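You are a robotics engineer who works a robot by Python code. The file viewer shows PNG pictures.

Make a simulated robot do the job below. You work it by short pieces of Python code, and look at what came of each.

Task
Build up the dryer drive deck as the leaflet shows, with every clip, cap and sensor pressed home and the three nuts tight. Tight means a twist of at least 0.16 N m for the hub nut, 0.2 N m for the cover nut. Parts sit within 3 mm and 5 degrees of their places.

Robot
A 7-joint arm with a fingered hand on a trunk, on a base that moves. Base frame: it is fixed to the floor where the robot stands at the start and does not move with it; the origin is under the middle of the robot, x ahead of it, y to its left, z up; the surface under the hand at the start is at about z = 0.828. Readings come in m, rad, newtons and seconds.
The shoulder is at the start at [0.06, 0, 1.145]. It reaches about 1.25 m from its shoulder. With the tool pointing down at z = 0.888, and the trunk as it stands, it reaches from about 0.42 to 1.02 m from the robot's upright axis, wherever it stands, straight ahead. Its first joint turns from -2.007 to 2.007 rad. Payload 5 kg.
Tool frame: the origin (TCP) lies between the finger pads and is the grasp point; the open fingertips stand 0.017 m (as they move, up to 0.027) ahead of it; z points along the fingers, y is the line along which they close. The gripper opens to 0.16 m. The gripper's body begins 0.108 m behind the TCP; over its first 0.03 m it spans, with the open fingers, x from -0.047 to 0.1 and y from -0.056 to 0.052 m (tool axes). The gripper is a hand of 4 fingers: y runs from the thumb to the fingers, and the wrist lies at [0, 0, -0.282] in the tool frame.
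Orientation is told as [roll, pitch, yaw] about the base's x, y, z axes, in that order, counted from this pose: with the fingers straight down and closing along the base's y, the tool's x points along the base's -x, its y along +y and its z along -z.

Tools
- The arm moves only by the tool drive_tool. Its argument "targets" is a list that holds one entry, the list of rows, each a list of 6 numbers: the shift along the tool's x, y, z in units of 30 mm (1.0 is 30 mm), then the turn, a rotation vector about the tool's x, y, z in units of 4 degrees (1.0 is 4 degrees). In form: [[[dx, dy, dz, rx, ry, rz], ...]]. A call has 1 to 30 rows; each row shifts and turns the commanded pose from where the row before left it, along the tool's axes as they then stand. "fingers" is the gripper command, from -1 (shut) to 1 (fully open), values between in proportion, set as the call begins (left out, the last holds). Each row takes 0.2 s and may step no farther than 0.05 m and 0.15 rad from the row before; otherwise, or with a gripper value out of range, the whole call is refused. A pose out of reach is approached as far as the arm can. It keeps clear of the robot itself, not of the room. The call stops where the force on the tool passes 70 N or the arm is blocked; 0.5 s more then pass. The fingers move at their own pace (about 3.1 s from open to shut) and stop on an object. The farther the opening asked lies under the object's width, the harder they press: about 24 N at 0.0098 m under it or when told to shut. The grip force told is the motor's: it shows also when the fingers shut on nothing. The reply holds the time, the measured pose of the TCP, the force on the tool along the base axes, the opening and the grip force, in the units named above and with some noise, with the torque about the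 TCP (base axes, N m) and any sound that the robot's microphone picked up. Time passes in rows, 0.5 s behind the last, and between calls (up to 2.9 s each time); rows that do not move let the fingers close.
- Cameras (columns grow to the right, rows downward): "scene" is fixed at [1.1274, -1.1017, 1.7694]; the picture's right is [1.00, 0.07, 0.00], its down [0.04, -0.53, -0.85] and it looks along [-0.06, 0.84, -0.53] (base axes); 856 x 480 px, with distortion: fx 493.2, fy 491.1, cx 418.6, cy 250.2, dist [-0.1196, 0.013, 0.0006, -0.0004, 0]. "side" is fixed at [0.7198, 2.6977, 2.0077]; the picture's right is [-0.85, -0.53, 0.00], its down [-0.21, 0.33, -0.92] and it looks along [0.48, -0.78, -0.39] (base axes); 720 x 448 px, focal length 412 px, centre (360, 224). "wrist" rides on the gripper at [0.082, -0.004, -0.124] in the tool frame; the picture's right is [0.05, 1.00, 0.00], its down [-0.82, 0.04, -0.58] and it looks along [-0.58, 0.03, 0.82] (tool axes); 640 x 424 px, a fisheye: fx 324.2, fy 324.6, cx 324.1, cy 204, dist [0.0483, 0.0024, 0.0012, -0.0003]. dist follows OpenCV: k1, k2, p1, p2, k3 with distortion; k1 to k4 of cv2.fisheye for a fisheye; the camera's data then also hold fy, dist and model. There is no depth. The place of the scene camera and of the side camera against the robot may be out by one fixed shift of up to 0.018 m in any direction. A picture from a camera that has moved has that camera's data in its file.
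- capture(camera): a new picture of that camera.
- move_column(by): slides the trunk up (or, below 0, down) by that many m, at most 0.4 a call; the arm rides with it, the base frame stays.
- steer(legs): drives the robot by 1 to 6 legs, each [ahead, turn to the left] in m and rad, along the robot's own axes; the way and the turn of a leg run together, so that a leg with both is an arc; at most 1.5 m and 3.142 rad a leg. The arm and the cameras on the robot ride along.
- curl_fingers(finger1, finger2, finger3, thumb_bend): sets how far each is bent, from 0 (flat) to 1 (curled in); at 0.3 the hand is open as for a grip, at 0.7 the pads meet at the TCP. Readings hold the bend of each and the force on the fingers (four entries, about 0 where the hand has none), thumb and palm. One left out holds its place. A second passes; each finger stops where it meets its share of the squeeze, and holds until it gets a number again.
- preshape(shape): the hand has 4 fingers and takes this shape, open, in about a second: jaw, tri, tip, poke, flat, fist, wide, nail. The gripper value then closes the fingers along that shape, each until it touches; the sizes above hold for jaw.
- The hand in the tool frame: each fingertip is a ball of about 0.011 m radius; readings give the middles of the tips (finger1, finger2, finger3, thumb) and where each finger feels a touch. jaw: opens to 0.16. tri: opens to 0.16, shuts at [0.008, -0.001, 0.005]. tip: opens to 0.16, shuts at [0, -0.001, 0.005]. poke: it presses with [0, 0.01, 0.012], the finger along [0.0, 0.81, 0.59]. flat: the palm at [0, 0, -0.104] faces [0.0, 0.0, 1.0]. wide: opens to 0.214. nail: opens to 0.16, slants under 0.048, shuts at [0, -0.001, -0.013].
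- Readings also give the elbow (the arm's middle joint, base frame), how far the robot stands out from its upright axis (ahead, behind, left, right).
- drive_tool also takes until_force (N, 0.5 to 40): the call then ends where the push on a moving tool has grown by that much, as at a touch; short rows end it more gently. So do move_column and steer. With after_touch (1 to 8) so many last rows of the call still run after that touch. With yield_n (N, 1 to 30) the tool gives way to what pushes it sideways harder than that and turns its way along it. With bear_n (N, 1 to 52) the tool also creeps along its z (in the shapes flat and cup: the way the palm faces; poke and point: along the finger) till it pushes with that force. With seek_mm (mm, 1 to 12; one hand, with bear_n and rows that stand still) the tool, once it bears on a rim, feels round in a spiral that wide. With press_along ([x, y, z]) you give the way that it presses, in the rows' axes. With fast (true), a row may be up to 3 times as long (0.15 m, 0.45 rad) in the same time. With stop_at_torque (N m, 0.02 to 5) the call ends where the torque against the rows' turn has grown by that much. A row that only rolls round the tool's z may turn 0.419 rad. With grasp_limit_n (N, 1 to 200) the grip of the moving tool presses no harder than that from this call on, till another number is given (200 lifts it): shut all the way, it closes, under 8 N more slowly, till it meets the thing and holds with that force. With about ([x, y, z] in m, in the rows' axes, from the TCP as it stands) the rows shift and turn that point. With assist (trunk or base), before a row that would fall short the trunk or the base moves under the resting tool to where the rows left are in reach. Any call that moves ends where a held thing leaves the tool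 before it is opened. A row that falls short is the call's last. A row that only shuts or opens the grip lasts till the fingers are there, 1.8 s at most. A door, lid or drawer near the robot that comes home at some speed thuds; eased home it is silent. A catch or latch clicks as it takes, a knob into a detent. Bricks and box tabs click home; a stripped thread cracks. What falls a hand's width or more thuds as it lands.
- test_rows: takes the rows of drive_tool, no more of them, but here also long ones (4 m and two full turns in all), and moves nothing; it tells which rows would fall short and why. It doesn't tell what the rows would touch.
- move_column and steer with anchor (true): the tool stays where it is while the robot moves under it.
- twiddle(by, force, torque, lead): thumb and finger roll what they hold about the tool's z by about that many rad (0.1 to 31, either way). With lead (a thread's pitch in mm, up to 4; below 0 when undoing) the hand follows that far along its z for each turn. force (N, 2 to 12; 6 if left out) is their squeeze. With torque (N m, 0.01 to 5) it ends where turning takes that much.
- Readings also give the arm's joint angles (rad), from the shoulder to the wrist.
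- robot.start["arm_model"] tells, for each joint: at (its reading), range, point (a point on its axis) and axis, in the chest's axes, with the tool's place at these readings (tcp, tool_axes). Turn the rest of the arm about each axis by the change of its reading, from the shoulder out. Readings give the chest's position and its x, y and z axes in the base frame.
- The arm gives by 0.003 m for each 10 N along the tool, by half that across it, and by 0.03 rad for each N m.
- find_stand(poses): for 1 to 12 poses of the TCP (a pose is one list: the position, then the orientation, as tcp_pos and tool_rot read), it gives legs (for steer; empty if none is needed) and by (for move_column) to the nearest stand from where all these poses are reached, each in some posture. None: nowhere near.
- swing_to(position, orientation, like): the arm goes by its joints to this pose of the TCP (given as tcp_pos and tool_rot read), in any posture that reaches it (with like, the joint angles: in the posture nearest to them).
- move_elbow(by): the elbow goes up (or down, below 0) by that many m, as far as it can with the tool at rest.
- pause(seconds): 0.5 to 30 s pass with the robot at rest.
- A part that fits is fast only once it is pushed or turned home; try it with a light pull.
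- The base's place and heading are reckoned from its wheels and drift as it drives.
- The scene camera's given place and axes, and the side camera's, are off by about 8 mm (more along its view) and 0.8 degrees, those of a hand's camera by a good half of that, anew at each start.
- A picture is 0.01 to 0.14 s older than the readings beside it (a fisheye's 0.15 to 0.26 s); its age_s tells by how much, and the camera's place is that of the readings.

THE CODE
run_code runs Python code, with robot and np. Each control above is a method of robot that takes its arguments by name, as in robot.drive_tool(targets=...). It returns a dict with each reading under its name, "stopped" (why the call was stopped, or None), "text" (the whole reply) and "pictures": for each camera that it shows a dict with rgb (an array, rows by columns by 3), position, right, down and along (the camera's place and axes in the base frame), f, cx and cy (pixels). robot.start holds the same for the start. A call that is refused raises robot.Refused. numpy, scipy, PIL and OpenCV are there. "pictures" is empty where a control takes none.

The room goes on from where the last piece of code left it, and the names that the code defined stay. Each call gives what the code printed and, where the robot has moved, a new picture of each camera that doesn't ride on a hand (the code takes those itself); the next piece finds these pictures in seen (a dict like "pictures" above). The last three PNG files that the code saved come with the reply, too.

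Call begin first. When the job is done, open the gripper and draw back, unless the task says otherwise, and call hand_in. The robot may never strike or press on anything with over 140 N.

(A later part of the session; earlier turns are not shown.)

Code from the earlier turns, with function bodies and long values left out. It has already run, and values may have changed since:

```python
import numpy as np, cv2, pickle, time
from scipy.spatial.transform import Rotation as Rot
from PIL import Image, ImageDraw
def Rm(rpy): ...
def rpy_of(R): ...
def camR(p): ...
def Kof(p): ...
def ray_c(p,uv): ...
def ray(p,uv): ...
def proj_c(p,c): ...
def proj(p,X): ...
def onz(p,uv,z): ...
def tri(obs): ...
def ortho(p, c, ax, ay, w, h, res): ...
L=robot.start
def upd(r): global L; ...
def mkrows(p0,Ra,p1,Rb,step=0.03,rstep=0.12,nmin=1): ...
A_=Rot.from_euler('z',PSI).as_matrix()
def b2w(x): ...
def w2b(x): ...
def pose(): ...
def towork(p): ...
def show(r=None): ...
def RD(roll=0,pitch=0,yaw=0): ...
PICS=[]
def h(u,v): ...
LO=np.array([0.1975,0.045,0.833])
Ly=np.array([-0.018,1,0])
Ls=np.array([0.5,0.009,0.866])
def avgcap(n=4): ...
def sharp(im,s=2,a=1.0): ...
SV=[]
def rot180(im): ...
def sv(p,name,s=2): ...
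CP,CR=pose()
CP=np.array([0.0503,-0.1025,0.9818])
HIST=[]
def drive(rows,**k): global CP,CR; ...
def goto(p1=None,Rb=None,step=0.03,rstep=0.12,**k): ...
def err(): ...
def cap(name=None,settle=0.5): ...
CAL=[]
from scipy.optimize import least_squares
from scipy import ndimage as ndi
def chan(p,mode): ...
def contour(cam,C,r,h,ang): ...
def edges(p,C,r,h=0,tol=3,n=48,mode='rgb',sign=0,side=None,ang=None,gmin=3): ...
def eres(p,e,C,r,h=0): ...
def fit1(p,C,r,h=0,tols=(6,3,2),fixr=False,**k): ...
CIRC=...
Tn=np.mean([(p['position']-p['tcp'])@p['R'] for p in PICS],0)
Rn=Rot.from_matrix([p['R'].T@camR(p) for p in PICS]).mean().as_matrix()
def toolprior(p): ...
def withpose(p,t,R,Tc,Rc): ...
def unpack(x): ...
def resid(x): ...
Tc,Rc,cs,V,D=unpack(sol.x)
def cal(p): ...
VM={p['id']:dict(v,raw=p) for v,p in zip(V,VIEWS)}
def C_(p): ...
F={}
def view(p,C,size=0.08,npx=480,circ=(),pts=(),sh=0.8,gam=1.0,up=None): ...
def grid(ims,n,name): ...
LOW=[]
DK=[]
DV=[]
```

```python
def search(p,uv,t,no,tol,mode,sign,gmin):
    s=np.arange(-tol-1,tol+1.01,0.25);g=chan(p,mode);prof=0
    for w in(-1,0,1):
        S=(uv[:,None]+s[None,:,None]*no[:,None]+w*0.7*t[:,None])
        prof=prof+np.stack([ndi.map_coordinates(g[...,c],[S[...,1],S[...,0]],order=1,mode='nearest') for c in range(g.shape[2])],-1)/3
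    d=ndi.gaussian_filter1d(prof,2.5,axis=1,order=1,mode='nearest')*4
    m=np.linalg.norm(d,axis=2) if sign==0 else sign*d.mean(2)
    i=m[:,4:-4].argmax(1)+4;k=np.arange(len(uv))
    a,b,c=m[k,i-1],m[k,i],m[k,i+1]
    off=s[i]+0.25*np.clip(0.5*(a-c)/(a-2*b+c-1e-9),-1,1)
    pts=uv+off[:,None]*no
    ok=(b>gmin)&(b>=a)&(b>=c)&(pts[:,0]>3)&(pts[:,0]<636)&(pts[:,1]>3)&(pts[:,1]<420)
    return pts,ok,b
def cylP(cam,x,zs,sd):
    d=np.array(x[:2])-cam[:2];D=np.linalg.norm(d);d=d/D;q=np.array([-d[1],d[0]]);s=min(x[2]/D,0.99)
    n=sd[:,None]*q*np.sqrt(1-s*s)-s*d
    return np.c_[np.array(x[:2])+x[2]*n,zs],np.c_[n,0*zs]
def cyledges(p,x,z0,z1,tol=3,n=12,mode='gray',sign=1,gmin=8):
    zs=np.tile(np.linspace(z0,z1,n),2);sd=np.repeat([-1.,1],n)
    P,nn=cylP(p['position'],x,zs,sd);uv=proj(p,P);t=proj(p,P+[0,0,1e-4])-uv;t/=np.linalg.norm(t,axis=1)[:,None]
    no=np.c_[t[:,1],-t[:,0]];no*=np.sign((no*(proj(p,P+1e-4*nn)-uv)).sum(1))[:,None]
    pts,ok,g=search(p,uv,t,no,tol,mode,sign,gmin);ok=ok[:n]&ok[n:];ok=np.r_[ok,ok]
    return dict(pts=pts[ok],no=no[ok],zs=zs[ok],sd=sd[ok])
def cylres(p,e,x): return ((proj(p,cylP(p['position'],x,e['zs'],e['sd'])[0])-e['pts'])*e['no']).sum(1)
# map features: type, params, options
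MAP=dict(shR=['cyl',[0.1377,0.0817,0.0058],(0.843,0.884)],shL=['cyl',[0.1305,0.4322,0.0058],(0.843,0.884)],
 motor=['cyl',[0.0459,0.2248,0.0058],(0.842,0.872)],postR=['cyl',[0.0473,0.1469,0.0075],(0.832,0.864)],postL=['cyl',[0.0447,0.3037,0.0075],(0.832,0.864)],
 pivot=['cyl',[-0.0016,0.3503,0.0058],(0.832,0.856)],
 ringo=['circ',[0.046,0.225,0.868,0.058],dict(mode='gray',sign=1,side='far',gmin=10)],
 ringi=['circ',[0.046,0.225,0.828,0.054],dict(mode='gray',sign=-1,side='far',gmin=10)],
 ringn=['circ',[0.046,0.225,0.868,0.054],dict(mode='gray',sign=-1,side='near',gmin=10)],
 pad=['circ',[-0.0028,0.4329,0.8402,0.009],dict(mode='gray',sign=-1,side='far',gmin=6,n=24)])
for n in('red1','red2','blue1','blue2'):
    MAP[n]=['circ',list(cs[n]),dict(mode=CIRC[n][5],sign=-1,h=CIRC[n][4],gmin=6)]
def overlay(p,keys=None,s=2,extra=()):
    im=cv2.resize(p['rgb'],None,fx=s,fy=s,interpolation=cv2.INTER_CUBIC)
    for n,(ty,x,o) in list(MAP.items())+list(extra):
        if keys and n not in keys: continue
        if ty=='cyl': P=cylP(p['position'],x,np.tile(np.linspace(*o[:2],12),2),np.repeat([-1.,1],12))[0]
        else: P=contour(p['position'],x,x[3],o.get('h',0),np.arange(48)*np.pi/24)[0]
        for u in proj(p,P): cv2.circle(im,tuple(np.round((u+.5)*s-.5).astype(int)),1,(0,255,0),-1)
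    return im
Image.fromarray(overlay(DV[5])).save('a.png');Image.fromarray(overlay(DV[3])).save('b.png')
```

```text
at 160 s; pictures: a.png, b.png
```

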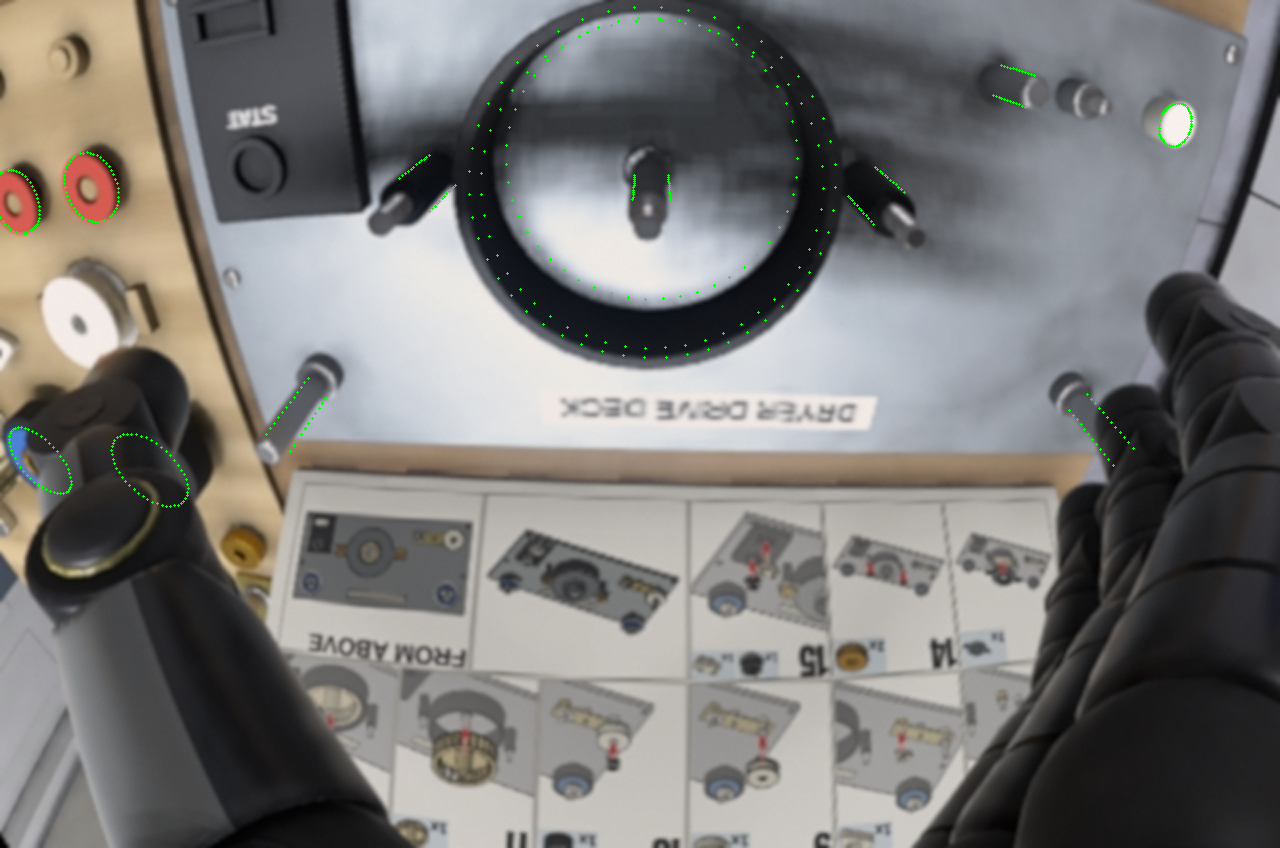

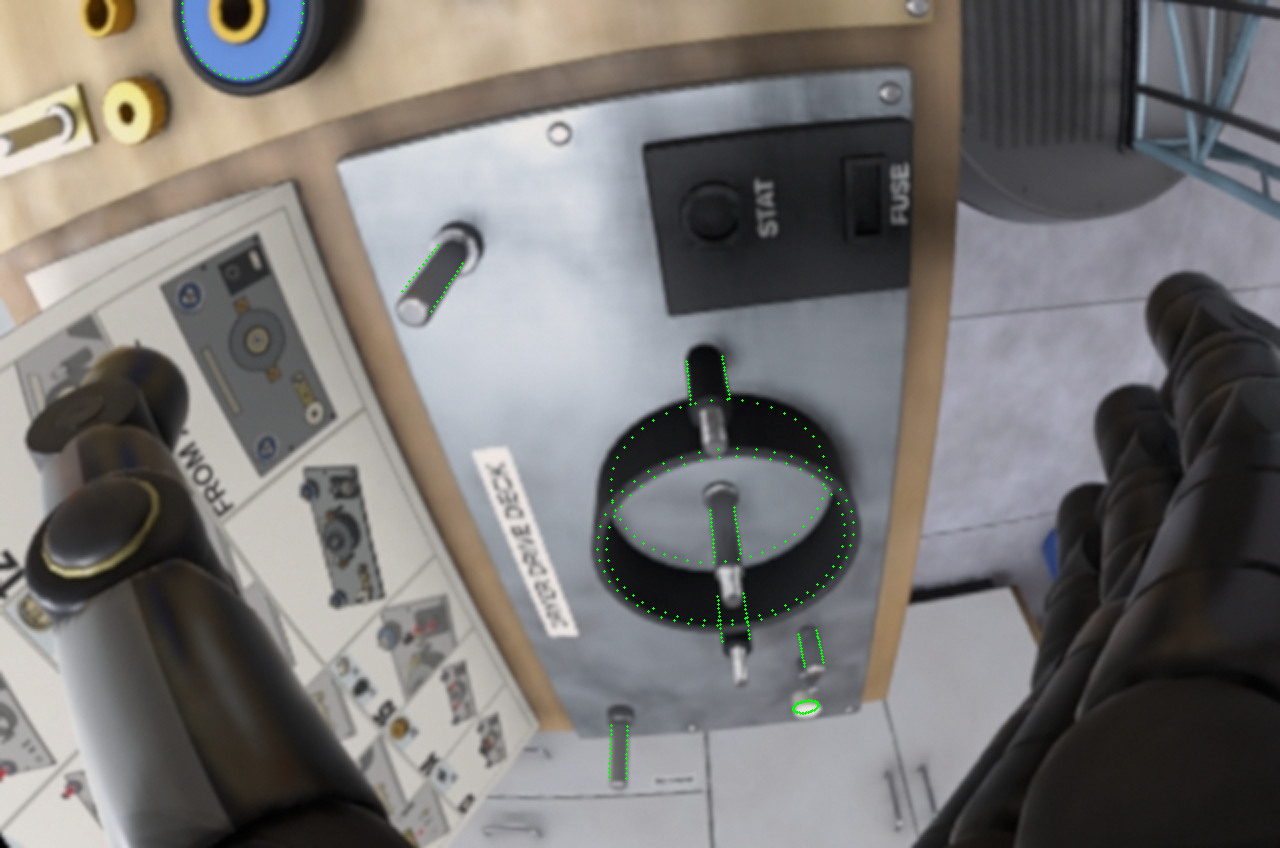

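```python
from scipy.sparse import lil_matrix
MAP['ringo'][1][3]=0.061;MAP['ringi'][1][3]=0.057;MAP['ringn'][1][3]=0.057
MAP['pul']=['circ',list(cs['pul']),dict(mode='blue',sign=-1,gmin=6,side='far')]
MAP['hub']=['circ',list(cs['hub']),dict(mode='gray',sign=-1,gmin=6)]
WM=np.zeros((424,640),np.uint8)
cv2.fillPoly(WM,[np.array([[0,195],[50,165],[95,170],[105,215],[130,290],[200,400],[205,424],[0,424]]),np.array([[640,130],[570,130],[565,185],[542,190],[520,240],[512,320],[450,424],[640,424]])],1)
def getobs(p,keys,tol,mask=WM):
    out=[]
    for n in keys:
        ty,x,o=MAP[n]
        c=np.r_[x[:2],0.85];cc=(c-p['position'])@camR(p)
        if cc[2]<0.3*np.linalg.norm(cc): continue
        e=cyledges(p,x,o[0],o[1],tol) if ty=='cyl' else edges(p,x[:3],x[3],tol=tol,**o)
        if len(e['pts'])==0: continue
        ij=e['pts'].round().astype(int);ok=mask[ij[:,1],ij[:,0]]==0
        e={k:v[ok] for k,v in e.items()}
        if len(e['pts'])>=8: out.append((n,e))
    return out
def fres(p,n,e,x):
    return cylres(p,e,x) if MAP[n][0]=='cyl' else eres(p,e,x[:3],x[3],MAP[n][2].get('h',0))
def rawprior(p):
    p=p.get('raw',p)
    R=Rot.from_matrix([camR(p)@Rn.T,p['R']]).mean().as_matrix()
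    return (p['position']-R@Tn+p['tcp'])/2,R
def BA(views,keys,tols=(6,3,2),mount=True):
    global Tc,Rc
    PR=[rawprior(p) for p in views];idx={};o=6
    for n in keys: idx[n]=slice(o,o+len(MAP[n][1]));o+=len(MAP[n][1])
    x0={n:np.array(MAP[n][1]) for n in keys};T0,R0_=Tc.copy(),Rc.copy()
    x=np.zeros(o+6*len(views))
    def un(x):
        T=T0+x[:3]*1e-3;R=Rot.from_rotvec(x[3:6]*1e-3).as_matrix()@R0_
        return T,R,{n:x0[n]+x[idx[n]]*1e-3 for n in keys},[withpose(p,PR[i][0]+x[o+6*i:o+6*i+3]*1e-3,Rot.from_rotvec(x[o+6*i+3:o+6*i+6]*1e-3).as_matrix()@PR[i][1],T,R) for i,p in enumerate(views)]
    for tol in tols:
        V=un(x)[3];ob=[(i,n,e) for i,v in enumerate(V) for n,e in getobs(v,keys,tol)]
        m=sum(len(e['pts']) for _,_,e in ob);S=lil_matrix((m+len(x),len(x)),dtype=int);k=0
        for i,n,e in ob:
            l=len(e['pts']);S[k:k+l,:6]=1;S[k:k+l,idx[n]]=1;S[k:k+l,o+6*i:o+6*i+6]=1;k+=l
        for j in range(len(x)): S[m+j,j]=1
        sig=np.r_[np.full(6,5 if mount else 0.01),np.full(o-6,10),np.tile([.6,.6,.6,1.3,1.3,1.3],len(views))]
        def f(x):
            T,R,X,V=un(x);r=np.concatenate([fres(V[i],n,e,X[n]) for i,n,e in ob]);c=tol*0.15
            return np.r_[np.sign(r)*c*np.sqrt(np.log1p((r/c)**2))/0.45,x/sig]
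        from scipy.optimize._numdiff import approx_derivative
        for it in range(6):
            J=approx_derivative(f,x,method='2-point',abs_step=1e-3,sparsity=S.tocsr()).toarray();x=x-np.linalg.solve(J.T@J,J.T@f(x))
        T,R,X,V=un(x)
        for n in keys: MAP[n][1]=list(X[n])
    sd=np.sqrt(np.diag(np.linalg.inv(J.T@J)))
    Tc,Rc=T,R
    print('mount',x[:6],sd[:6])
    for n in keys:
        r=np.concatenate([fres(V[i],n,e,X[n]) for i,m_,e in ob if m_==n]);print(n,(X[n]*1000).round(2),sd[idx[n]].round(2),len(r),np.median(abs(r)).round(2))
    return V
allv=CAL+SV+DV+DK+LOW
VV=BA(allv,list(MAP))
for v in VV: VM[v['id']]=dict(v,raw=v.get('raw',PICS[v['id']]))
```

```text
mount [ 0.0478 -0.0656  0.3391 -0.1728 -0.9691 -0.2405] [0.1554 0.156  0.3959 0.3564 0.403  0.5106]
shR [136.79  81.18   5.75] [0.14 0.15 0.02] 415 0.1
shL [130.25 431.73   5.76] [0.26 0.25 0.03] 202 0.12
motor [ 45.94 224.72   5.74] [0.16 0.18 0.02] 382 0.09
postR [ 47.47 146.55   7.55] [0.15 0.17 0.03] 235 0.12
postL [ 44.39 302.81   7.6 ] [0.18 0.2  0.03] 174 0.09
pivot [ -1.59 349.09   5.8 ] [0.21 0.22 0.04] 100 0.12
ringo [ 45.9  224.71 870.76  60.79] [0.16 0.17 0.4  0.06] 423 0.1
ringi [ 45.9  224.7  832.49  56.12] [0.17 0.18 0.41 0.06] 440 0.1
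ringn [ 45.96 224.66 870.62  56.04] [0.17 0.17 0.41 0.09] 186 0.1
pad [ -3.13 431.2  844.71   8.87] [0.24 0.26 0.47 0.08] 126 0.09
red1 [ 40.81 -17.71 840.38  15.57] [0.14 0.14 0.38 0.02] 1131 0.12
red2 [ 41.91 -72.64 840.36  15.62] [0.15 0.15 0.38 0.02] 1206 0.13
blue1 [180.91 -24.95 861.3   23.86] [0.16 0.15 0.38 0.02] 1159 0.07
blue2 [ 182.68 -114.87  861.21   23.88] [0.17 0.17 0.39 0.02] 1111 0.08
pul [103.33 -45.16 847.64  24.91] [0.14 0.15 0.39 0.03] 696 0.12
hub [ 188.9  -229.63  875.11   13.07] [0.21 0.22 0.4  0.02] 865 0.18
at 160 s; pictures: none, as the robot has not moved
```

```python
def toolray(uv): return ray_c(PICS[0],uv)@Rc.T
def onx(uv,x):
    d=toolray(uv);return Tc+d*((x-Tc[0])/d[:,0])[:,None]
print('Tc',Tc)
print('tip .04: finger',onx([(398,186)],0),onx([(445,188),(527,252)],0.012),'thumb',onx([(255,180)],0),onx([(212,182),(118,238)],0.014))
print('nail .04: finger',onx([(402,206)],0),onx([(470,203),(550,268)],0.012),'thumb',onx([(250,205)],0),onx([(182,184),(92,247)],0.014))
# EKF on commanded pose
PK=np.diag([1e-6]*3+[1e-5]*3);LASTP=None
def skew(v): return np.array([[0,-v[2],v[1]],[v[2],0,-v[0]],[-v[1],v[0],0]])
def kupd(p,R,sp,sr):
    global CP,CR,PK
    y=np.r_[p-CP,Rot.from_matrix(R@CR.T).as_rotvec()]
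    K=PK@np.linalg.inv(PK+np.diag([sp**2]*3+[sr**2]*3));d=K@y;PK=(np.eye(6)-K)@PK
    CP=CP+d[:3];CR=Rot.from_rotvec(d[3:]).as_matrix()@CR
def resync(rot=False):
    global CP,CR,PK,LASTP
    p,R=pose();CP=p.copy();LASTP=p.copy()
    PK[:3,:]=0;PK[:,:3]=0;PK[:3,:3]=np.eye(3)*0.001**2
    if rot: CR=R.copy();PK[3:,3:]=np.eye(3)*0.0025**2
    else: PK[3:,3:]+=np.eye(3)*0.0012**2
def Fw(): return np.array(L.get('mean force',L['ft_force']))@A_
def Tw(): return np.array(L['ft_torque'])@A_
def drive(rows,free=True,**k):
    global CP,CR,PK,LASTP
    r=upd(robot.drive_tool(targets=[rows],**k));p0=CP.copy()
    for row in rows:
        row=np.array(row,float);CP=CP+CR@row[:3]*0.03;CR=CR@Rot.from_rotvec(row[3:]*np.radians(4)).as_matrix()
    Fm=np.eye(6);Fm[:3,3:]=-skew(CP-p0);PK=Fm@PK@Fm.T+np.diag([0.00005**2]*3+[0.0001**2]*3)
    p,R=pose();HIST.append((r['time_s'],CP.copy(),CR.copy(),p,R,r['stopped'],k))
    if r['stopped'] or any(q in k for q in('bear_n','yield_n','seek_mm')):
        resync(rot=np.linalg.norm(Rot.from_matrix(R@CR.T).as_rotvec())>0.012)
    elif np.linalg.norm(Fw())<2.2 and free:
        if np.linalg.norm(p-CP)>0.005: print('big err',(p-CP)*1000);resync(True)
        elif LASTP is None or np.linalg.norm(p-LASTP)>0.0004: kupd(p,R,0.0011,0.0028);LASTP=p.copy()
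    return r
def extra():
    keep=[l for l in L['text'].split('\n') if not any(l.startswith(k) for k in('time_s','tcp_pos','tool_rot','ft_','width','grasp_force','shape','bend','joint angles','elbow','trunk','robot x','stands','chest','joints allow','mean force'))]
    print('   ',' | '.join(keep))
def fv(w): return float(np.clip(2*w/0.16-1,-1,1))
def grip(w,n=2,**k):
    return drive([[0]*6]*n,fingers=fv(w),**k)
def loc(p,keys=('shR','shL','motor','postR','postL','pivot','ringo','ringi','ringn','pad'),mask=None,tols=(4,2),verbose=True):
    mask=WM*0 if mask is None else mask
    t0,R0_=p['t'],p['Rt'];x=np.zeros(6)
    mk=lambda x:withpose(p,t0+x[:3]*1e-3,Rot.from_rotvec(x[3:]*1e-3).as_matrix()@R0_,Tc,Rc)
    for tol in tols:
        ob=getobs(mk(x),keys,tol,mask)
        if not ob: return p
        def f(x):
            v=mk(x);r=np.concatenate([fres(v,n,e,MAP[n][1]) for n,e in ob]);c=tol*0.15
            return np.r_[np.sign(r)*c*np.sqrt(np.log1p((r/c)**2))/0.45,x/np.array([.5,.5,.5,1.2,1.2,1.2])]
        x=least_squares(f,x).x
    if verbose: print('loc',x.round(2),[(n,len(e['pts'])) for n,e in ob])
    return mk(x)
CP,CR=VM[49]['t'].copy(),VM[49]['Rt'].copy();PK=np.diag([0.0005**2]*3+[0.0015**2]*3)
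goto([0.04,0.0,0.95],RD(0,0,45));print(*err())
upd(robot.preshape(shape='tip'));grip(0.045,8)
goto([0.041,-0.018,0.89],RD(0,0,90));print(*err());show();extra()
p=cal(cap());sv(p,'a.png')
```

```text
Tc [ 0.0736 -0.0047 -0.1166]
tip .04: finger [[-0.      0.0314  0.005 ]] [[ 0.012   0.0446 -0.0145]
 [ 0.012   0.0626 -0.0507]] thumb [[ 0.     -0.0322  0.0051]] [[ 0.014  -0.0425 -0.0203]
 [ 0.014  -0.0634 -0.0531]]
nail .04: finger [[ 0.      0.0302 -0.0105]] [[ 0.012   0.0516 -0.0242]
 [ 0.012   0.0678 -0.0582]] thumb [[ 0.     -0.0308 -0.014 ]] [[ 0.014  -0.0535 -0.0222]
 [ 0.014  -0.0703 -0.058 ]]
[-0.8497  0.3766  1.7571] [ 0.1378 -0.3234  0.162 ]
[-2.8419  1.1396  0.6092] [-0.1417  0.127  -0.0233]
t 168.8 pos [ 0.0376 -0.0167  0.8908] rpy [ 0.2  0.2 89.9] F [-0.5 -0.1  0.6] T [-0.02  0.02  0.02] w 0.0458 g 0.0 stop None
    finger forces: [0.0, 0.0, 0.1, 0.1, 0.1, 0.0] | fingertips: [[0.03, 0.123, -0.0131], [0.0005, 0.0335, 0.006], [-0.0297, 0.1248, -0.0151], [0.0004, -0.036, 0.0042]]
at 169 s; pictures: scene, side, a.png
```

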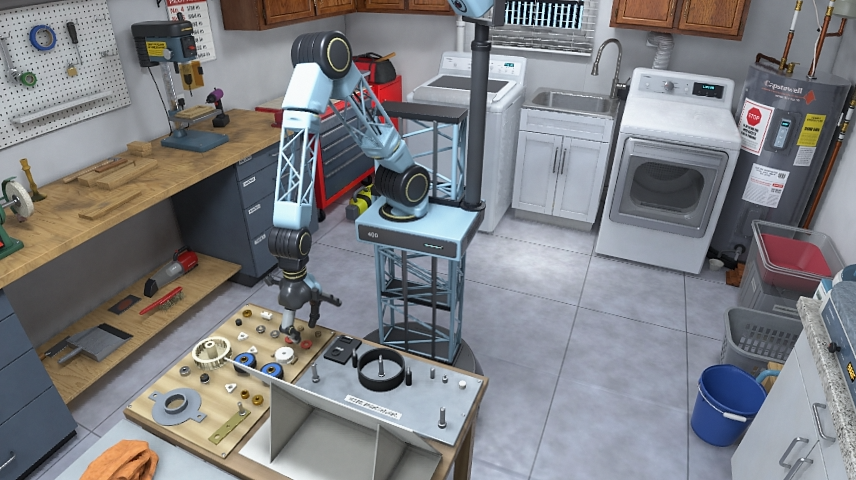

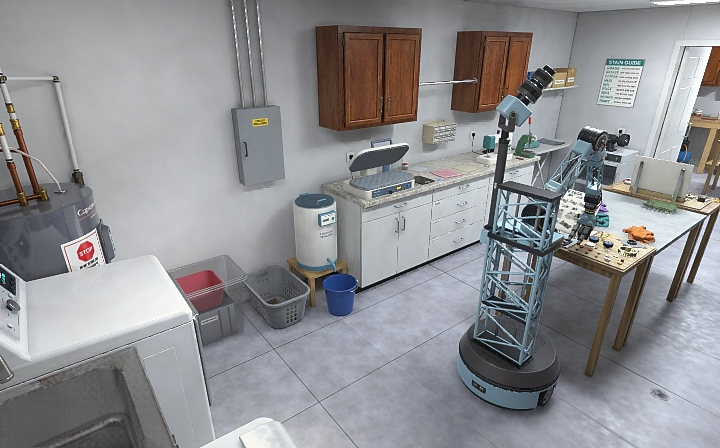

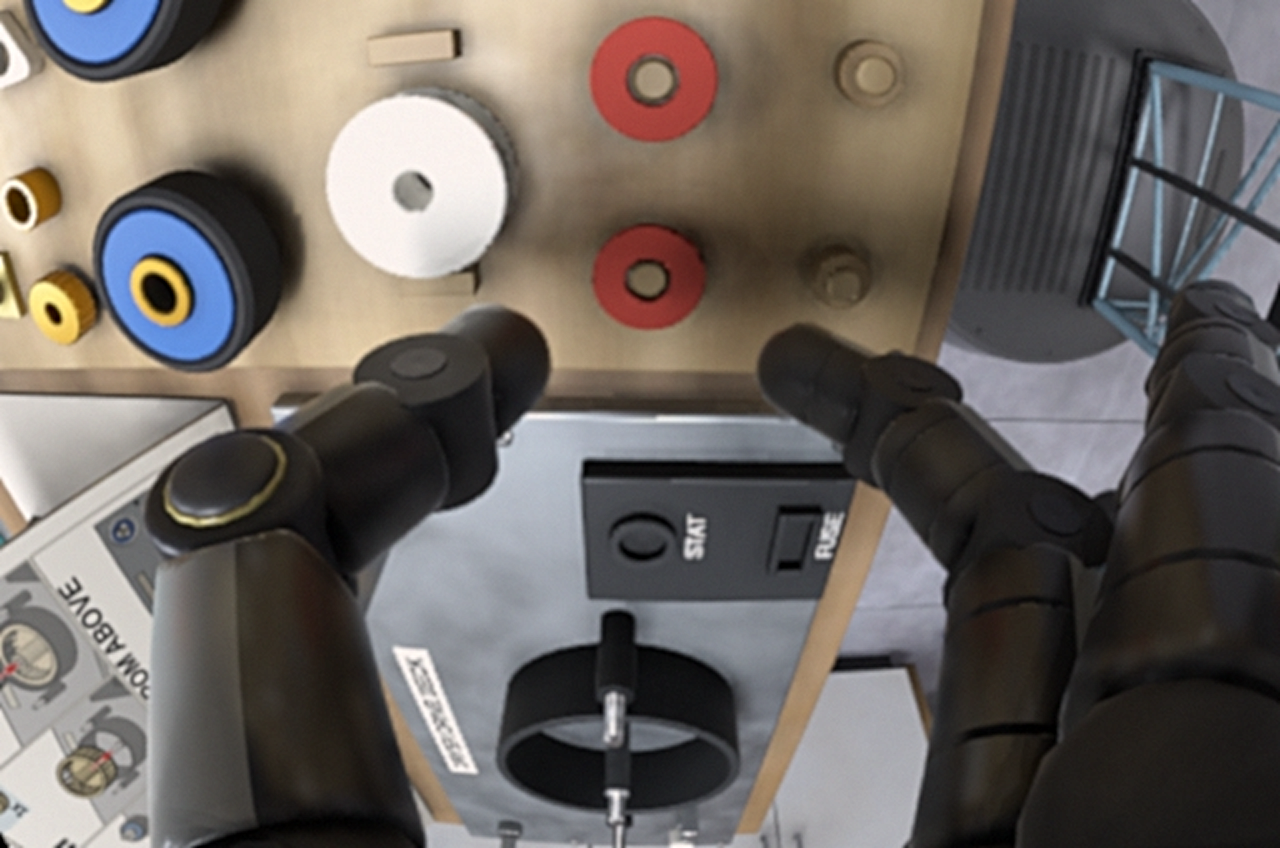

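```python
ZB=0.828;ZD=0.8325
for n in('shR','shL','motor','postR','postL','pivot'): F[n][:2]=MAP[n][1][:2]
for n in('red1','red2','blue1','blue2','pul','hub','pad'): F[n]=np.array(MAP[n][1][:3])
print(onz(loc(p),[h(368,38),h(455,31),h(458,57),h(405,293),h(475,292)],0.835))
print('block',onz(VM[42],[h(645,148),h(668,314),h(912,118),h(908,287)],0.8425))
CYL=dict(shR=[*F['shR'][:2],.009,.8905],shL=[*F['shL'][:2],.009,.8905],motor=[*F['motor'][:2],.006,.898],postR=[*F['postR'][:2],.0076,.893],postL=[*F['postL'][:2],.0076,.893],
 pivot=[*F['pivot'][:2],.006,.863],pin=[-0.0022,0.383,.007,.856],pad=[*F['pad'][:2],.009,.845],ring=[.0459,.2247,.061,.871],
 red1=[*F['red1'][:2],.016,.8405],red2=[*F['red2'][:2],.016,.8405],st1=[*F['st1'][:2],.014,.840],st2=[*F['st2'][:2],.014,.840],
 blue1=[*F['blue1'][:2],.03,.863],blue2=[*F['blue2'][:2],.03,.863],pul=[*F['pul'][:2],.025,.848],wheel=[*F['hub'][:2],.051,.858],hub=[*F['hub'][:2],.013,.875],
 clipA=[*F['clipA'][:2],.017,.836],clipB=[*F['clipB'][:2],.017,.836],clipC=[*F['clipC'][:2],.017,.836],bush=[*F['bush'][:2],.01,.84],nutA=[*F['nutA'][:2],.014,.84],nutB=[*F['nutB'][:2],.014,.84],
 hubnut=[*F['hubnut'][:2],.014,.842],stat=[*F['stat'][:2],.013,.85],cap=[*F['cap'][:2],.008,.841],fuse=[*F['fuse'][:2],.018,.848],cover=[0.3673,-0.1846,.058,.84],armstud=[*F['armstud'][:2],.008,.868],
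 peg1=[-0.016,-0.019,.009,.84],peg2=[-0.016,-0.075,.009,.84],peg3=[-0.014,-0.135,.009,.84])
BOX=dict(block=[-0.035,0.06,0.052,0.122,0.847],rail1=[0.09,0.116,-0.014,-0.006,0.836],rail2=[0.091,0.117,-0.085,-0.077,0.836])
def handpts(w,shape='tip'):
    P=[]
    def seg(a,b,r,n=4):
        for t in np.linspace(0,1,n): P.append(np.r_[np.array(a)*(1-t)+np.array(b)*t,r])
    hw=w/2
    for x in(0,0.03,-0.03):
        if x==0 or shape=='jaw' or (shape=='tri' and x>0):
            seg([x,hw+.011,.006],[x,hw+.0245,-.0145],.011);seg([x,hw+.0245,-.0145],[x,.052+hw*.55,-.051],.013);seg([x,.052+hw*.55,-.051],[x,.045,-.104],.014)
        else: seg([x,.123,-.013],[x,.045,-.104],.012,8)
    seg([0,-hw-.013,.004],[0,-hw-.0235,-.0205],.013);seg([0,-hw-.0235,-.0205],[0,-.053-hw*.55,-.053],.016);seg([0,-.053-hw*.55,-.053],[0,-.04,-.11],.02)
    P.append([0.082,0,-0.13,0.03])
    for x in(-.03,.03):
        for y in(-.04,.04): P.append([x,y,-.125,.02])
    return np.array(P)
def clear(pos,R,w,shape='tip',skip=()):
    H=handpts(w,shape);X=H[:,:3]@R.T+pos;r=H[:,3];best=(1,None)
    for n,(x,y,rr,z) in CYL.items():
        if n in skip: continue
        d=np.hypot(np.maximum(np.hypot(X[:,0]-x,X[:,1]-y)-rr,0),np.maximum(X[:,2]-z,0))-r
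        best=min(best,(d.min(),n))
    for n,(x0,x1,y0,y1,z) in BOX.items():
        if n in skip: continue
        d=np.linalg.norm(np.c_[X[:,0]-np.clip(X[:,0],x0,x1),X[:,1]-np.clip(X[:,1],y0,y1),np.maximum(X[:,2]-z,0)],axis=1)-r
        best=min(best,(d.min(),n))
    q=X-LO;a=np.clip(q@Ly,-0.002,0.422);s=np.clip(q@Ls,0,0.305);nrm=np.cross(Ly,Ls)
    d=np.linalg.norm(np.c_[q@Ly-a,q@Ls-s,np.minimum(q@nrm+0.002,0)],axis=1)-r
    return min(best,(d.min(),'leaflet'))
def yaws(pos,w,shape='tip',skip=(),rng=range(-180,181,15)):
    print(' '.join(f"{y}:{c[0]*1000:.0f}{'' if c[0]>0.008 else '('+c[1]+')'}" for y in rng for c in[clear(np.array(pos),RD(0,0,y),w,shape,skip)]))
yaws([*F['red1'][:2],0.8455],0.042,skip=['red1'])
yaws([*F['red2'][:2],0.8455],0.042,skip=['red2'])
yaws([*F['shR'][:2],0.851],0.042,skip=['shR'])
yaws([*F['shL'][:2],0.851],0.042,skip=['shL'])
```

```text
Traceback (most recent call last):
  File "code24", line 3, in <module>
    for n in('shR','shL','motor','postR','postL','pivot'): F[n][:2]=MAP[n][1][:2]
                                                           ~^^^
KeyError: 'postR'
at 169 s; pictures: none, as the robot has not moved
```

```python
F['postR']=F['studR'].copy();F['postL']=F['studL'].copy()
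for n in('shR','shL','motor','postR','postL','pivot'): F[n][:2]=MAP[n][1][:2]
for n in('red1','red2','blue1','blue2','pul','hub','pad'): F[n]=np.array(MAP[n][1][:3])
print(onz(loc(p),[h(368,38),h(455,31),h(458,57),h(405,293),h(475,292)],0.835))
print('block',onz(VM[42],[h(645,148),h(668,314),h(912,118),h(908,287)],0.8425))
CYL=dict(shR=[*F['shR'][:2],.009,.8905],shL=[*F['shL'][:2],.009,.8905],motor=[*F['motor'][:2],.006,.898],postR=[*F['postR'][:2],.0076,.893],postL=[*F['postL'][:2],.0076,.893],
 pivot=[*F['pivot'][:2],.006,.863],pin=[-0.0022,0.383,.007,.856],pad=[*F['pad'][:2],.009,.845],ring=[.0459,.2247,.061,.871],
 red1=[*F['red1'][:2],.016,.8405],red2=[*F['red2'][:2],.016,.8405],st1=[*F['st1'][:2],.014,.840],st2=[*F['st2'][:2],.014,.840],
 blue1=[*F['blue1'][:2],.03,.863],blue2=[*F['blue2'][:2],.03,.863],pul=[*F['pul'][:2],.025,.848],wheel=[*F['hub'][:2],.051,.858],hub=[*F['hub'][:2],.013,.875],
 clipA=[*F['clipA'][:2],.017,.836],clipB=[*F['clipB'][:2],.017,.836],clipC=[*F['clipC'][:2],.017,.836],bush=[*F['bush'][:2],.01,.84],nutA=[*F['nutA'][:2],.014,.84],nutB=[*F['nutB'][:2],.014,.84],
 hubnut=[*F['hubnut'][:2],.014,.842],stat=[*F['stat'][:2],.013,.85],cap=[*F['cap'][:2],.008,.841],fuse=[*F['fuse'][:2],.018,.848],cover=[0.3673,-0.1846,.058,.84],armstud=[*F['armstud'][:2],.008,.868],
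 peg1=[-0.016,-0.019,.009,.84],peg2=[-0.016,-0.075,.009,.84],peg3=[-0.014,-0.135,.009,.84])
BOX=dict(block=[-0.035,0.06,0.052,0.122,0.847],rail1=[0.09,0.116,-0.014,-0.006,0.836],rail2=[0.091,0.117,-0.085,-0.077,0.836])
def handpts(w,shape='tip'):
    P=[]
    def seg(a,b,r,n=4):
        for t in np.linspace(0,1,n): P.append(np.r_[np.array(a)*(1-t)+np.array(b)*t,r])
    hw=w/2
    for x in(0,0.03,-0.03):
        if x==0 or shape=='jaw' or (shape=='tri' and x>0):
            seg([x,hw+.011,.006],[x,hw+.0245,-.0145],.011);seg([x,hw+.0245,-.0145],[x,.052+hw*.55,-.051],.013);seg([x,.052+hw*.55,-.051],[x,.045,-.104],.014)
        else: seg([x,.123,-.013],[x,.045,-.104],.012,8)
    seg([0,-hw-.013,.004],[0,-hw-.0235,-.0205],.013);seg([0,-hw-.0235,-.0205],[0,-.053-hw*.55,-.053],.016);seg([0,-.053-hw*.55,-.053],[0,-.04,-.11],.02)
    P.append([0.082,0,-0.13,0.03])
    for x in(-.03,.03):
        for y in(-.04,.04): P.append([x,y,-.125,.02])
    return np.array(P)
def clear(pos,R,w,shape='tip',skip=()):
    H=handpts(w,shape);X=H[:,:3]@R.T+pos;r=H[:,3];best=(1,'')
    for n,(x,y,rr,z) in CYL.items():
        if n in skip: continue
        d=np.hypot(np.maximum(np.hypot(X[:,0]-x,X[:,1]-y)-rr,0),np.maximum(X[:,2]-z,0))-r
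        best=min(best,(d.min(),n))
    for n,(x0,x1,y0,y1,z) in BOX.items():
        if n in skip: continue
        d=np.linalg.norm(np.c_[X[:,0]-np.clip(X[:,0],x0,x1),X[:,1]-np.clip(X[:,1],y0,y1),np.maximum(X[:,2]-z,0)],axis=1)-r
        best=min(best,(d.min(),n))
    q=X-LO;a=np.clip(q@Ly,-0.002,0.422);s=np.clip(q@Ls,0,0.305);nrm=np.cross(Ly,Ls)
    d=np.linalg.norm(np.c_[q@Ly-a,q@Ls-s,np.minimum(q@nrm+0.002,0)],axis=1)-r
    return min(best,(d.min(),'leaflet'))
def yaws(pos,w,shape='tip',skip=(),rng=range(-180,180,15)):
    print(' '.join(f"{y}:{c[0]*1000:.0f}{'' if c[0]>0.008 else '('+c[1]+')'}" for y in rng for c in[clear(np.array(pos),RD(0,0,y),w,shape,skip)]))
yaws([*F['red1'][:2],0.8455],0.042,skip=['red1'])
yaws([*F['red2'][:2],0.8455],0.042,skip=['red2'])
yaws([*F['shR'][:2],0.851],0.042,skip=['shR'])
yaws([*F['shL'][:2],0.851],0.042,skip=['shL'])
```

```text
loc [-0.52  0.08  0.3   0.56  0.19  0.67] [('postR', 10), ('ringo', 26), ('ringi', 15)]
[[ 0.1166 -0.0847  0.835 ]
 [ 0.0927 -0.0849  0.835 ]
 [ 0.0922 -0.0781  0.835 ]
 [ 0.1142 -0.01    0.835 ]
 [ 0.092  -0.0105  0.835 ]]
block [[ 0.0595  0.0531  0.8425]
 [ 0.0595  0.1181  0.8425]
 [-0.0353  0.0505  0.8425]
 [-0.0362  0.117   0.8425]]
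-180:-5(red2) -165:-3(red2) -150:3(red2) -135:-1(pul) -120:-8(blue1) -105:-12(blue1) -90:-12(blue1) -75:-12(blue1) -60:-9(shR) -45:11 -30:-10(shR) -15:-5(red2) 0:-8(red2) 15:-6(red2) 30:-0(block) 45:-2(pul) 60:-7(pul) 75:-6(pul) 90:-1(pul) 105:4(rail1) 120:8 135:7(peg3) 150:4(red2) 165:-2(red2)
-180:-8(red1) -165:-6(red1) -150:1(red1) -135:-2(blue2) -120:-12(blue2) -105:-7(blue2) -90:-12(blue1) -75:-11(blue1) -60:-12(blue1) -45:-6(blue1) -30:4(st1) -15:-3(st1) 0:-6(st1) 15:-3(st1) 30:-0(block) 45:8 60:8(rail2) 75:4(rail2) 90:-1(pul) 105:-7(pul) 120:-8(pul) 135:-3(pul) 150:-1(fuse) 165:-5(red1)
-180:-11(blue1) -165:-11(blue1) -150:-11(blue1) -135:-11(blue1) -120:-12(leaflet) -105:-12(leaflet) -90:-12(leaflet) -75:-12(leaflet) -60:-12(leaflet) -45:-12(leaflet) -30:-12(leaflet) -15:-1(leaflet) 0:-9(ring) 15:-12(ring) 30:-12(ring) 45:-12(ring) 60:-12(ring) 75:-9(postR) 90:5(block) 105:5(block) 120:6(block) 135:8 150:4(pul) 165:5(pul)
-180:23 -165:3(leaflet) -150:-12(leaflet) -135:-12(leaflet) -120:-12(leaflet) -105:-12(leaflet) -90:-12(leaflet) -75:-12(leaflet) -60:-12(leaflet) -45:1(leaflet) -30:24 -15:40 0:48 15:39 30:31 45:24 60:18 75:7(pad) 90:4(pin) 105:7(pad) 120:1(pin) 135:9 150:18 165:11
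at 169 s; pictures: none, as the robot has not moved
```

```python
def gyaw(pos,y0,y1,**k):
    # move with an explicit yaw sweep (degrees), tool vertical
    n=int(np.ceil(abs(y1-y0)/120)) or 1;p0=CP.copy();pos=np.array(pos,float)
    for i in range(1,n+1): r=goto(p0+(pos-p0)*i/n,RD(0,0,y0+(y1-y0)*i/n),rstep=0.14,**k)
    return r
YAW=90
def go(pos=None,yaw=None,**k):
    global YAW
    yaw=YAW if yaw is None else yaw
    r=gyaw(CP if pos is None else pos,YAW,yaw,**k);YAW=yaw;return r
def up(z,**k): return go([CP[0],CP[1],z],**k)
up(0.95);go([0.041,-0.018,0.95],-237);grip(0.042)
go([*F['red1'][:2],0.875]);print(*err(),L['joint angles'])
p=cal(cap());e=fit1(p,F['red1'],0.0156,0.002,mode='red',sign=-1);print(e['x'],F['red1'],p['t'],CP)
go([*F['red1'][:2],0.853],step=0.01)
go([*F['red1'][:2],0.841],step=0.001,until_force=2);show();extra()
upd(robot.pause(seconds=1));show();print(Fw());extra()
p=cal(cap());sv(p,'a.png');e=fit1(p,F['red1'],0.0156,0.002,mode='red',sign=-1);print(e['x'],p['t'],CP)
```

```text
[-3.5309 -0.9999  0.9247] [ 0.2748 -0.1412  0.3203] [-0.34, 0.585, -0.627, 2.241, 0.721, 0.522, 1.777]
[ 0.0411 -0.0177  0.0157] [ 0.0408 -0.0177  0.8404] [ 0.0385 -0.0183  0.876 ] [ 0.0405 -0.0178  0.8751]
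STOP stopped in row 10: the force on the tool changed by as much as was asked; the commanded pose now lies on the row's line, as far along as the tool got
t 185.7 pos [ 0.0393 -0.0172  0.8466] rpy [ -0.2  -0.2 123.5] F [-1.2 -0.2  0.9] T [0.   0.02 0.01] w 0.0435 g 0.1 stop stopped in row 10: the force on the tool changed by as much as was asked; the commanded pose now lies on the row's line, as far along as the tool got
    finger forces: [0.0, 0.6, 0.0, 0.0, 0.0, 0.0] | fingertips: [[0.0293, 0.1214, -0.0125], [0.0001, 0.0312, 0.0068], [-0.0299, 0.1225, -0.0109], [0.0004, -0.0337, 0.0033]] | touch: [-, [0.0032, 0.0297, 0.0182], -, -] | stopped in row 10: the force on the tool changed by as much as was asked; the commanded pose now lies on the row's line, as far along as the tool got
t 186.7 pos [ 0.0385 -0.0178  0.8483] rpy [ -0.2  -0.2 123.5] F [-0.3 -0.2  1.9] T [-0.09  0.07 -0.01] w 0.0419 g 0.1 stop None
[-0.0437 -0.0262  1.17  ]
    finger forces: [0.1, 2.1, 0.1, 0.1, 0.0, 0.0] | fingertips: [[0.0293, 0.1214, -0.0125], [-0.0001, 0.0319, 0.0075], [-0.0299, 0.1225, -0.0109], [0.0004, -0.0337, 0.0033]] | touch: [-, [0.0023, 0.0291, 0.0193], -, -]
[ 0.0402 -0.0179  0.0158] [ 0.0389 -0.0175  0.8471] [ 0.0393 -0.0172  0.8466]
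at 187 s; pictures: scene, side, a.png
```

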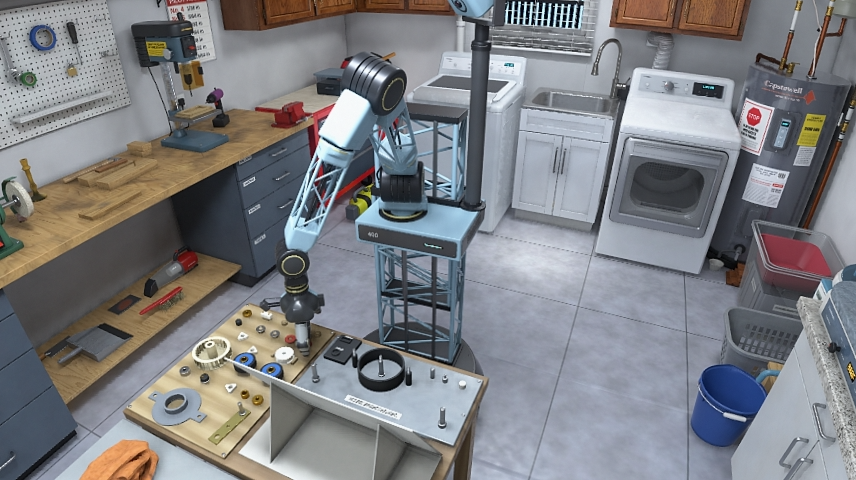

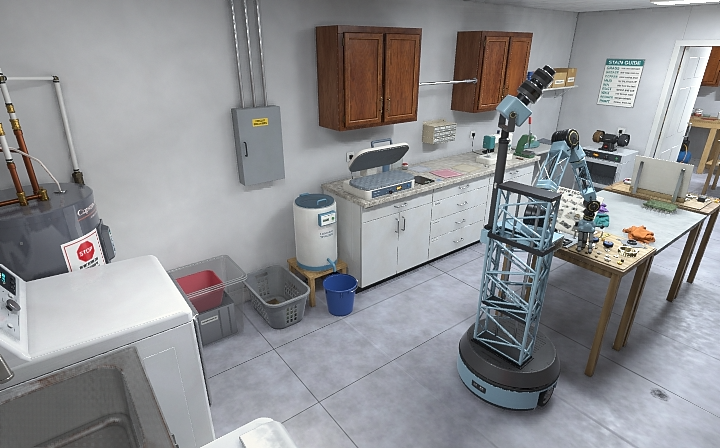

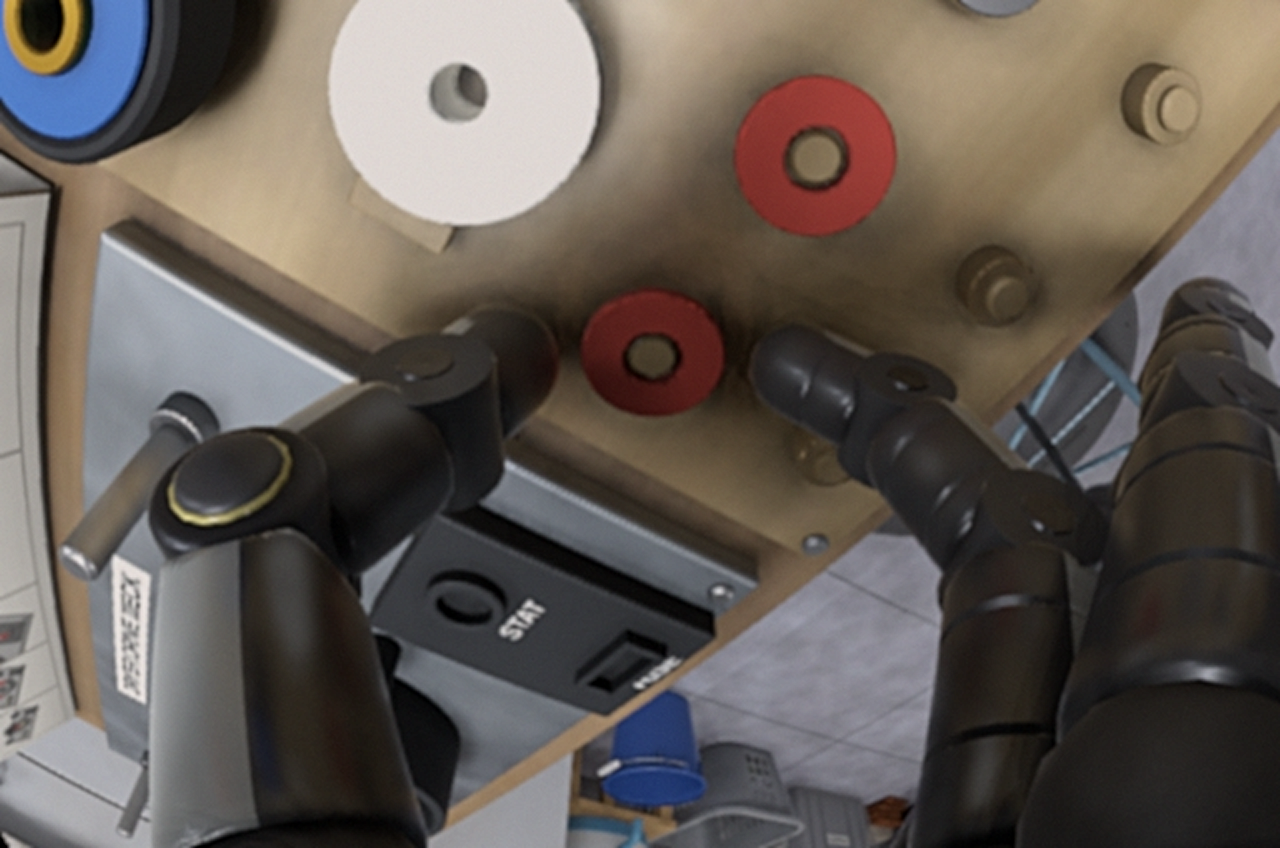

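```python
import re
def drive(rows,free=True,**k):
    global CP,CR,PK,LASTP
    r=upd(robot.drive_tool(targets=[rows],**k));p0=CP.copy();path=[(CP.copy(),CR.copy())]
    for row in rows:
        row=np.array(row,float);CP=CP+CR@row[:3]*0.03;CR=CR@Rot.from_rotvec(row[3:]*np.radians(4)).as_matrix();path.append((CP.copy(),CR.copy()))
    p,R=pose();HIST.append((r['time_s'],CP.copy(),CR.copy(),p,R,r['stopped'],k))
    if r['stopped'] and "row's line" in r['stopped'] and np.linalg.norm(CP-p0)>1e-4 and np.allclose(path[0][1],CR,atol=0.02) and 'bear_n' not in k:
        d=(CP-p0)/np.linalg.norm(CP-p0);CP=p0+d*((p-p0)@d);PK[:3,:3]+=np.outer(d,d)*0.001**2
    elif r['stopped'] or any(q in k for q in('yield_n','seek_mm')):
        CR=path[0][1];resync(rot=np.linalg.norm(Rot.from_matrix(R@CR.T).as_rotvec())>0.01)
    elif 'bear_n' in k:
        CP[2]=p[2];PK[2,2]+=0.001**2
    else:
        Fm=np.eye(6);Fm[:3,3:]=-skew(CP-p0);dl=np.linalg.norm(CP-p0)+0.1*sum(np.linalg.norm(q[3:]) for q in rows)*0.07
        PK=Fm@PK@Fm.T+np.diag([1e-8+dl*0.002**2]*3+[1e-8+dl*0.002**2]*3)
        if np.linalg.norm(Fw())<2.2 and free:
            if np.linalg.norm(p-CP)>0.005: print('big err',(p-CP)*1000);resync(True)
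            elif LASTP is None or np.linalg.norm(p-LASTP)>0.0004: kupd(p,R,0.0011,0.0028);LASTP=p.copy()
    return r
def rel(d,step=0.03,**k): return goto(CP+np.array(d),step=step,**k)
def ttool(p,X): return (np.array(X)-p['t'])@p['Rt']
def fitz(p,C,r,h=0,tols=(6,3,2),**k):
    # centre of a level circle of known radius, height free
    x=np.array(C[:3],float)
    for tol in tols:
        e=edges(p,x,r,h,tol,**k)
        s=least_squares(lambda y:eres(p,e,y,r,h),x,loss='cauchy',f_scale=0.3,x_scale=1e-3);x=s.x
    return x,np.median(abs(s.fun)),len(s.fun)
CP=np.array([0.0408,-0.0177,0.847])
def mred(C,n=1):
    p=cal(cap());x,m,n=fitz(p,C,0.01565,0.0025,mode='red',sign=-1);d=ttool(p,x);print('in tool',(d*1000).round(2),round(m,2),n,'tool',p['t']);return p,d
p,d=mred(F['red1'])
rel([0,0,0.001]);p,d=mred(F['red1'])
rel(CR@[d[0],d[1],0]);p,d=mred(F['red1'])
```

```text
in tool [ 1.34 -0.91  5.93] 0.29 48 tool [ 0.0397 -0.0178  0.8473]
in tool [ 1.15 -0.78  6.33] 0.26 48 tool [ 0.0392 -0.0177  0.8478]
in tool [-0.06  0.21  7.33] 0.28 48 tool [ 0.0411 -0.0179  0.8476]
at 190 s; pictures: scene, side
```

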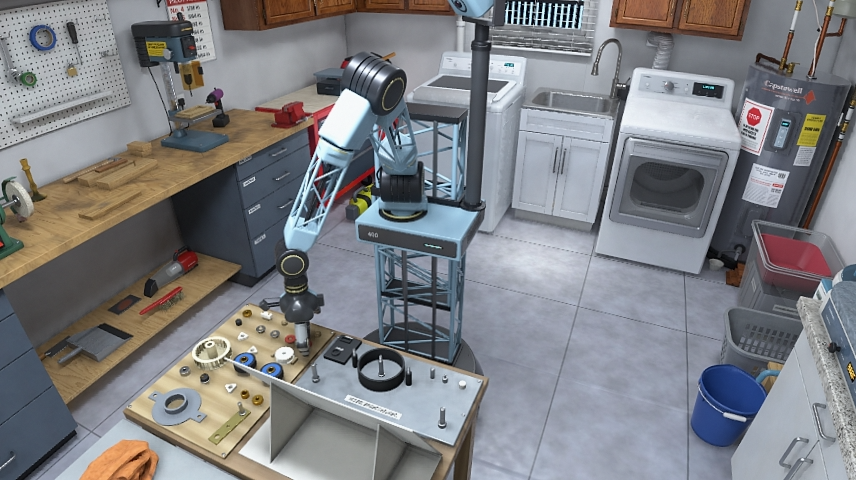

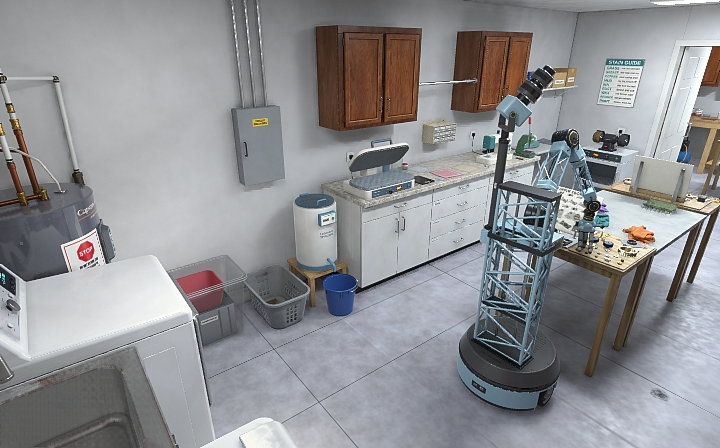

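```python
rel([0,0,-0.0007])
r=grip(0.018,6,grasp_limit_n=6);show();extra()
p1,d=mred(F['red1'])
rel([0,0,0.02],step=0.004);show();extra()
p2,d=mred(CP+CR@d)
grid([view(p,p['t']+p['Rt']@[0,0,0.007],0.08,640,gam=0.7) for p in(p1,p2)],2,'a.png')
```

```text
t 192.1 pos [ 0.0409 -0.0173  0.8475] rpy [ -0.3  -0.2 123.4] F [ 0.2 -0.5  0.3] T [ 0.04 -0.01  0.03] w 0.0286 g 6.1 stop None
    finger forces: [0.0, 4.7, 0.1, 0.0, 4.4, 0.0] | fingertips: [[0.0299, 0.1035, 0.0021], [-0.0003, 0.0232, 0.006], [-0.0299, 0.0959, 0.0037], [-0.0003, -0.0268, 0.004]] | touch: [-, [-0.0005, 0.015, 0.0058], -, [0.0013, -0.0168, 0.0074]]
in tool [-0.79 -1.13  8.68] 0.38 42 tool [ 0.0411 -0.0179  0.8473]
t 194.1 pos [ 0.0399 -0.0174  0.8679] rpy [ -0.2  -0.2 123.3] F [ 0.7 -0.1 -0.7] T [-0.01 -0.01 -0.01] w 0.0278 g 5.7 stop None
    finger forces: [0.0, 4.4, 0.0, 0.1, 4.0, 0.2] | fingertips: [[0.0299, 0.1035, 0.0021], [-0.0003, 0.0232, 0.006], [-0.0296, 0.093, 0.0041], [-0.0003, -0.0268, 0.004]] | touch: [-, [-0.0005, 0.0137, 0.0068], -, [0.0017, -0.0162, 0.0086]]
in tool [ 0.58 -1.52  6.74] 0.3 40 tool [ 0.0405 -0.0181  0.8671]
at 195 s; pictures: scene, side, a.png
```

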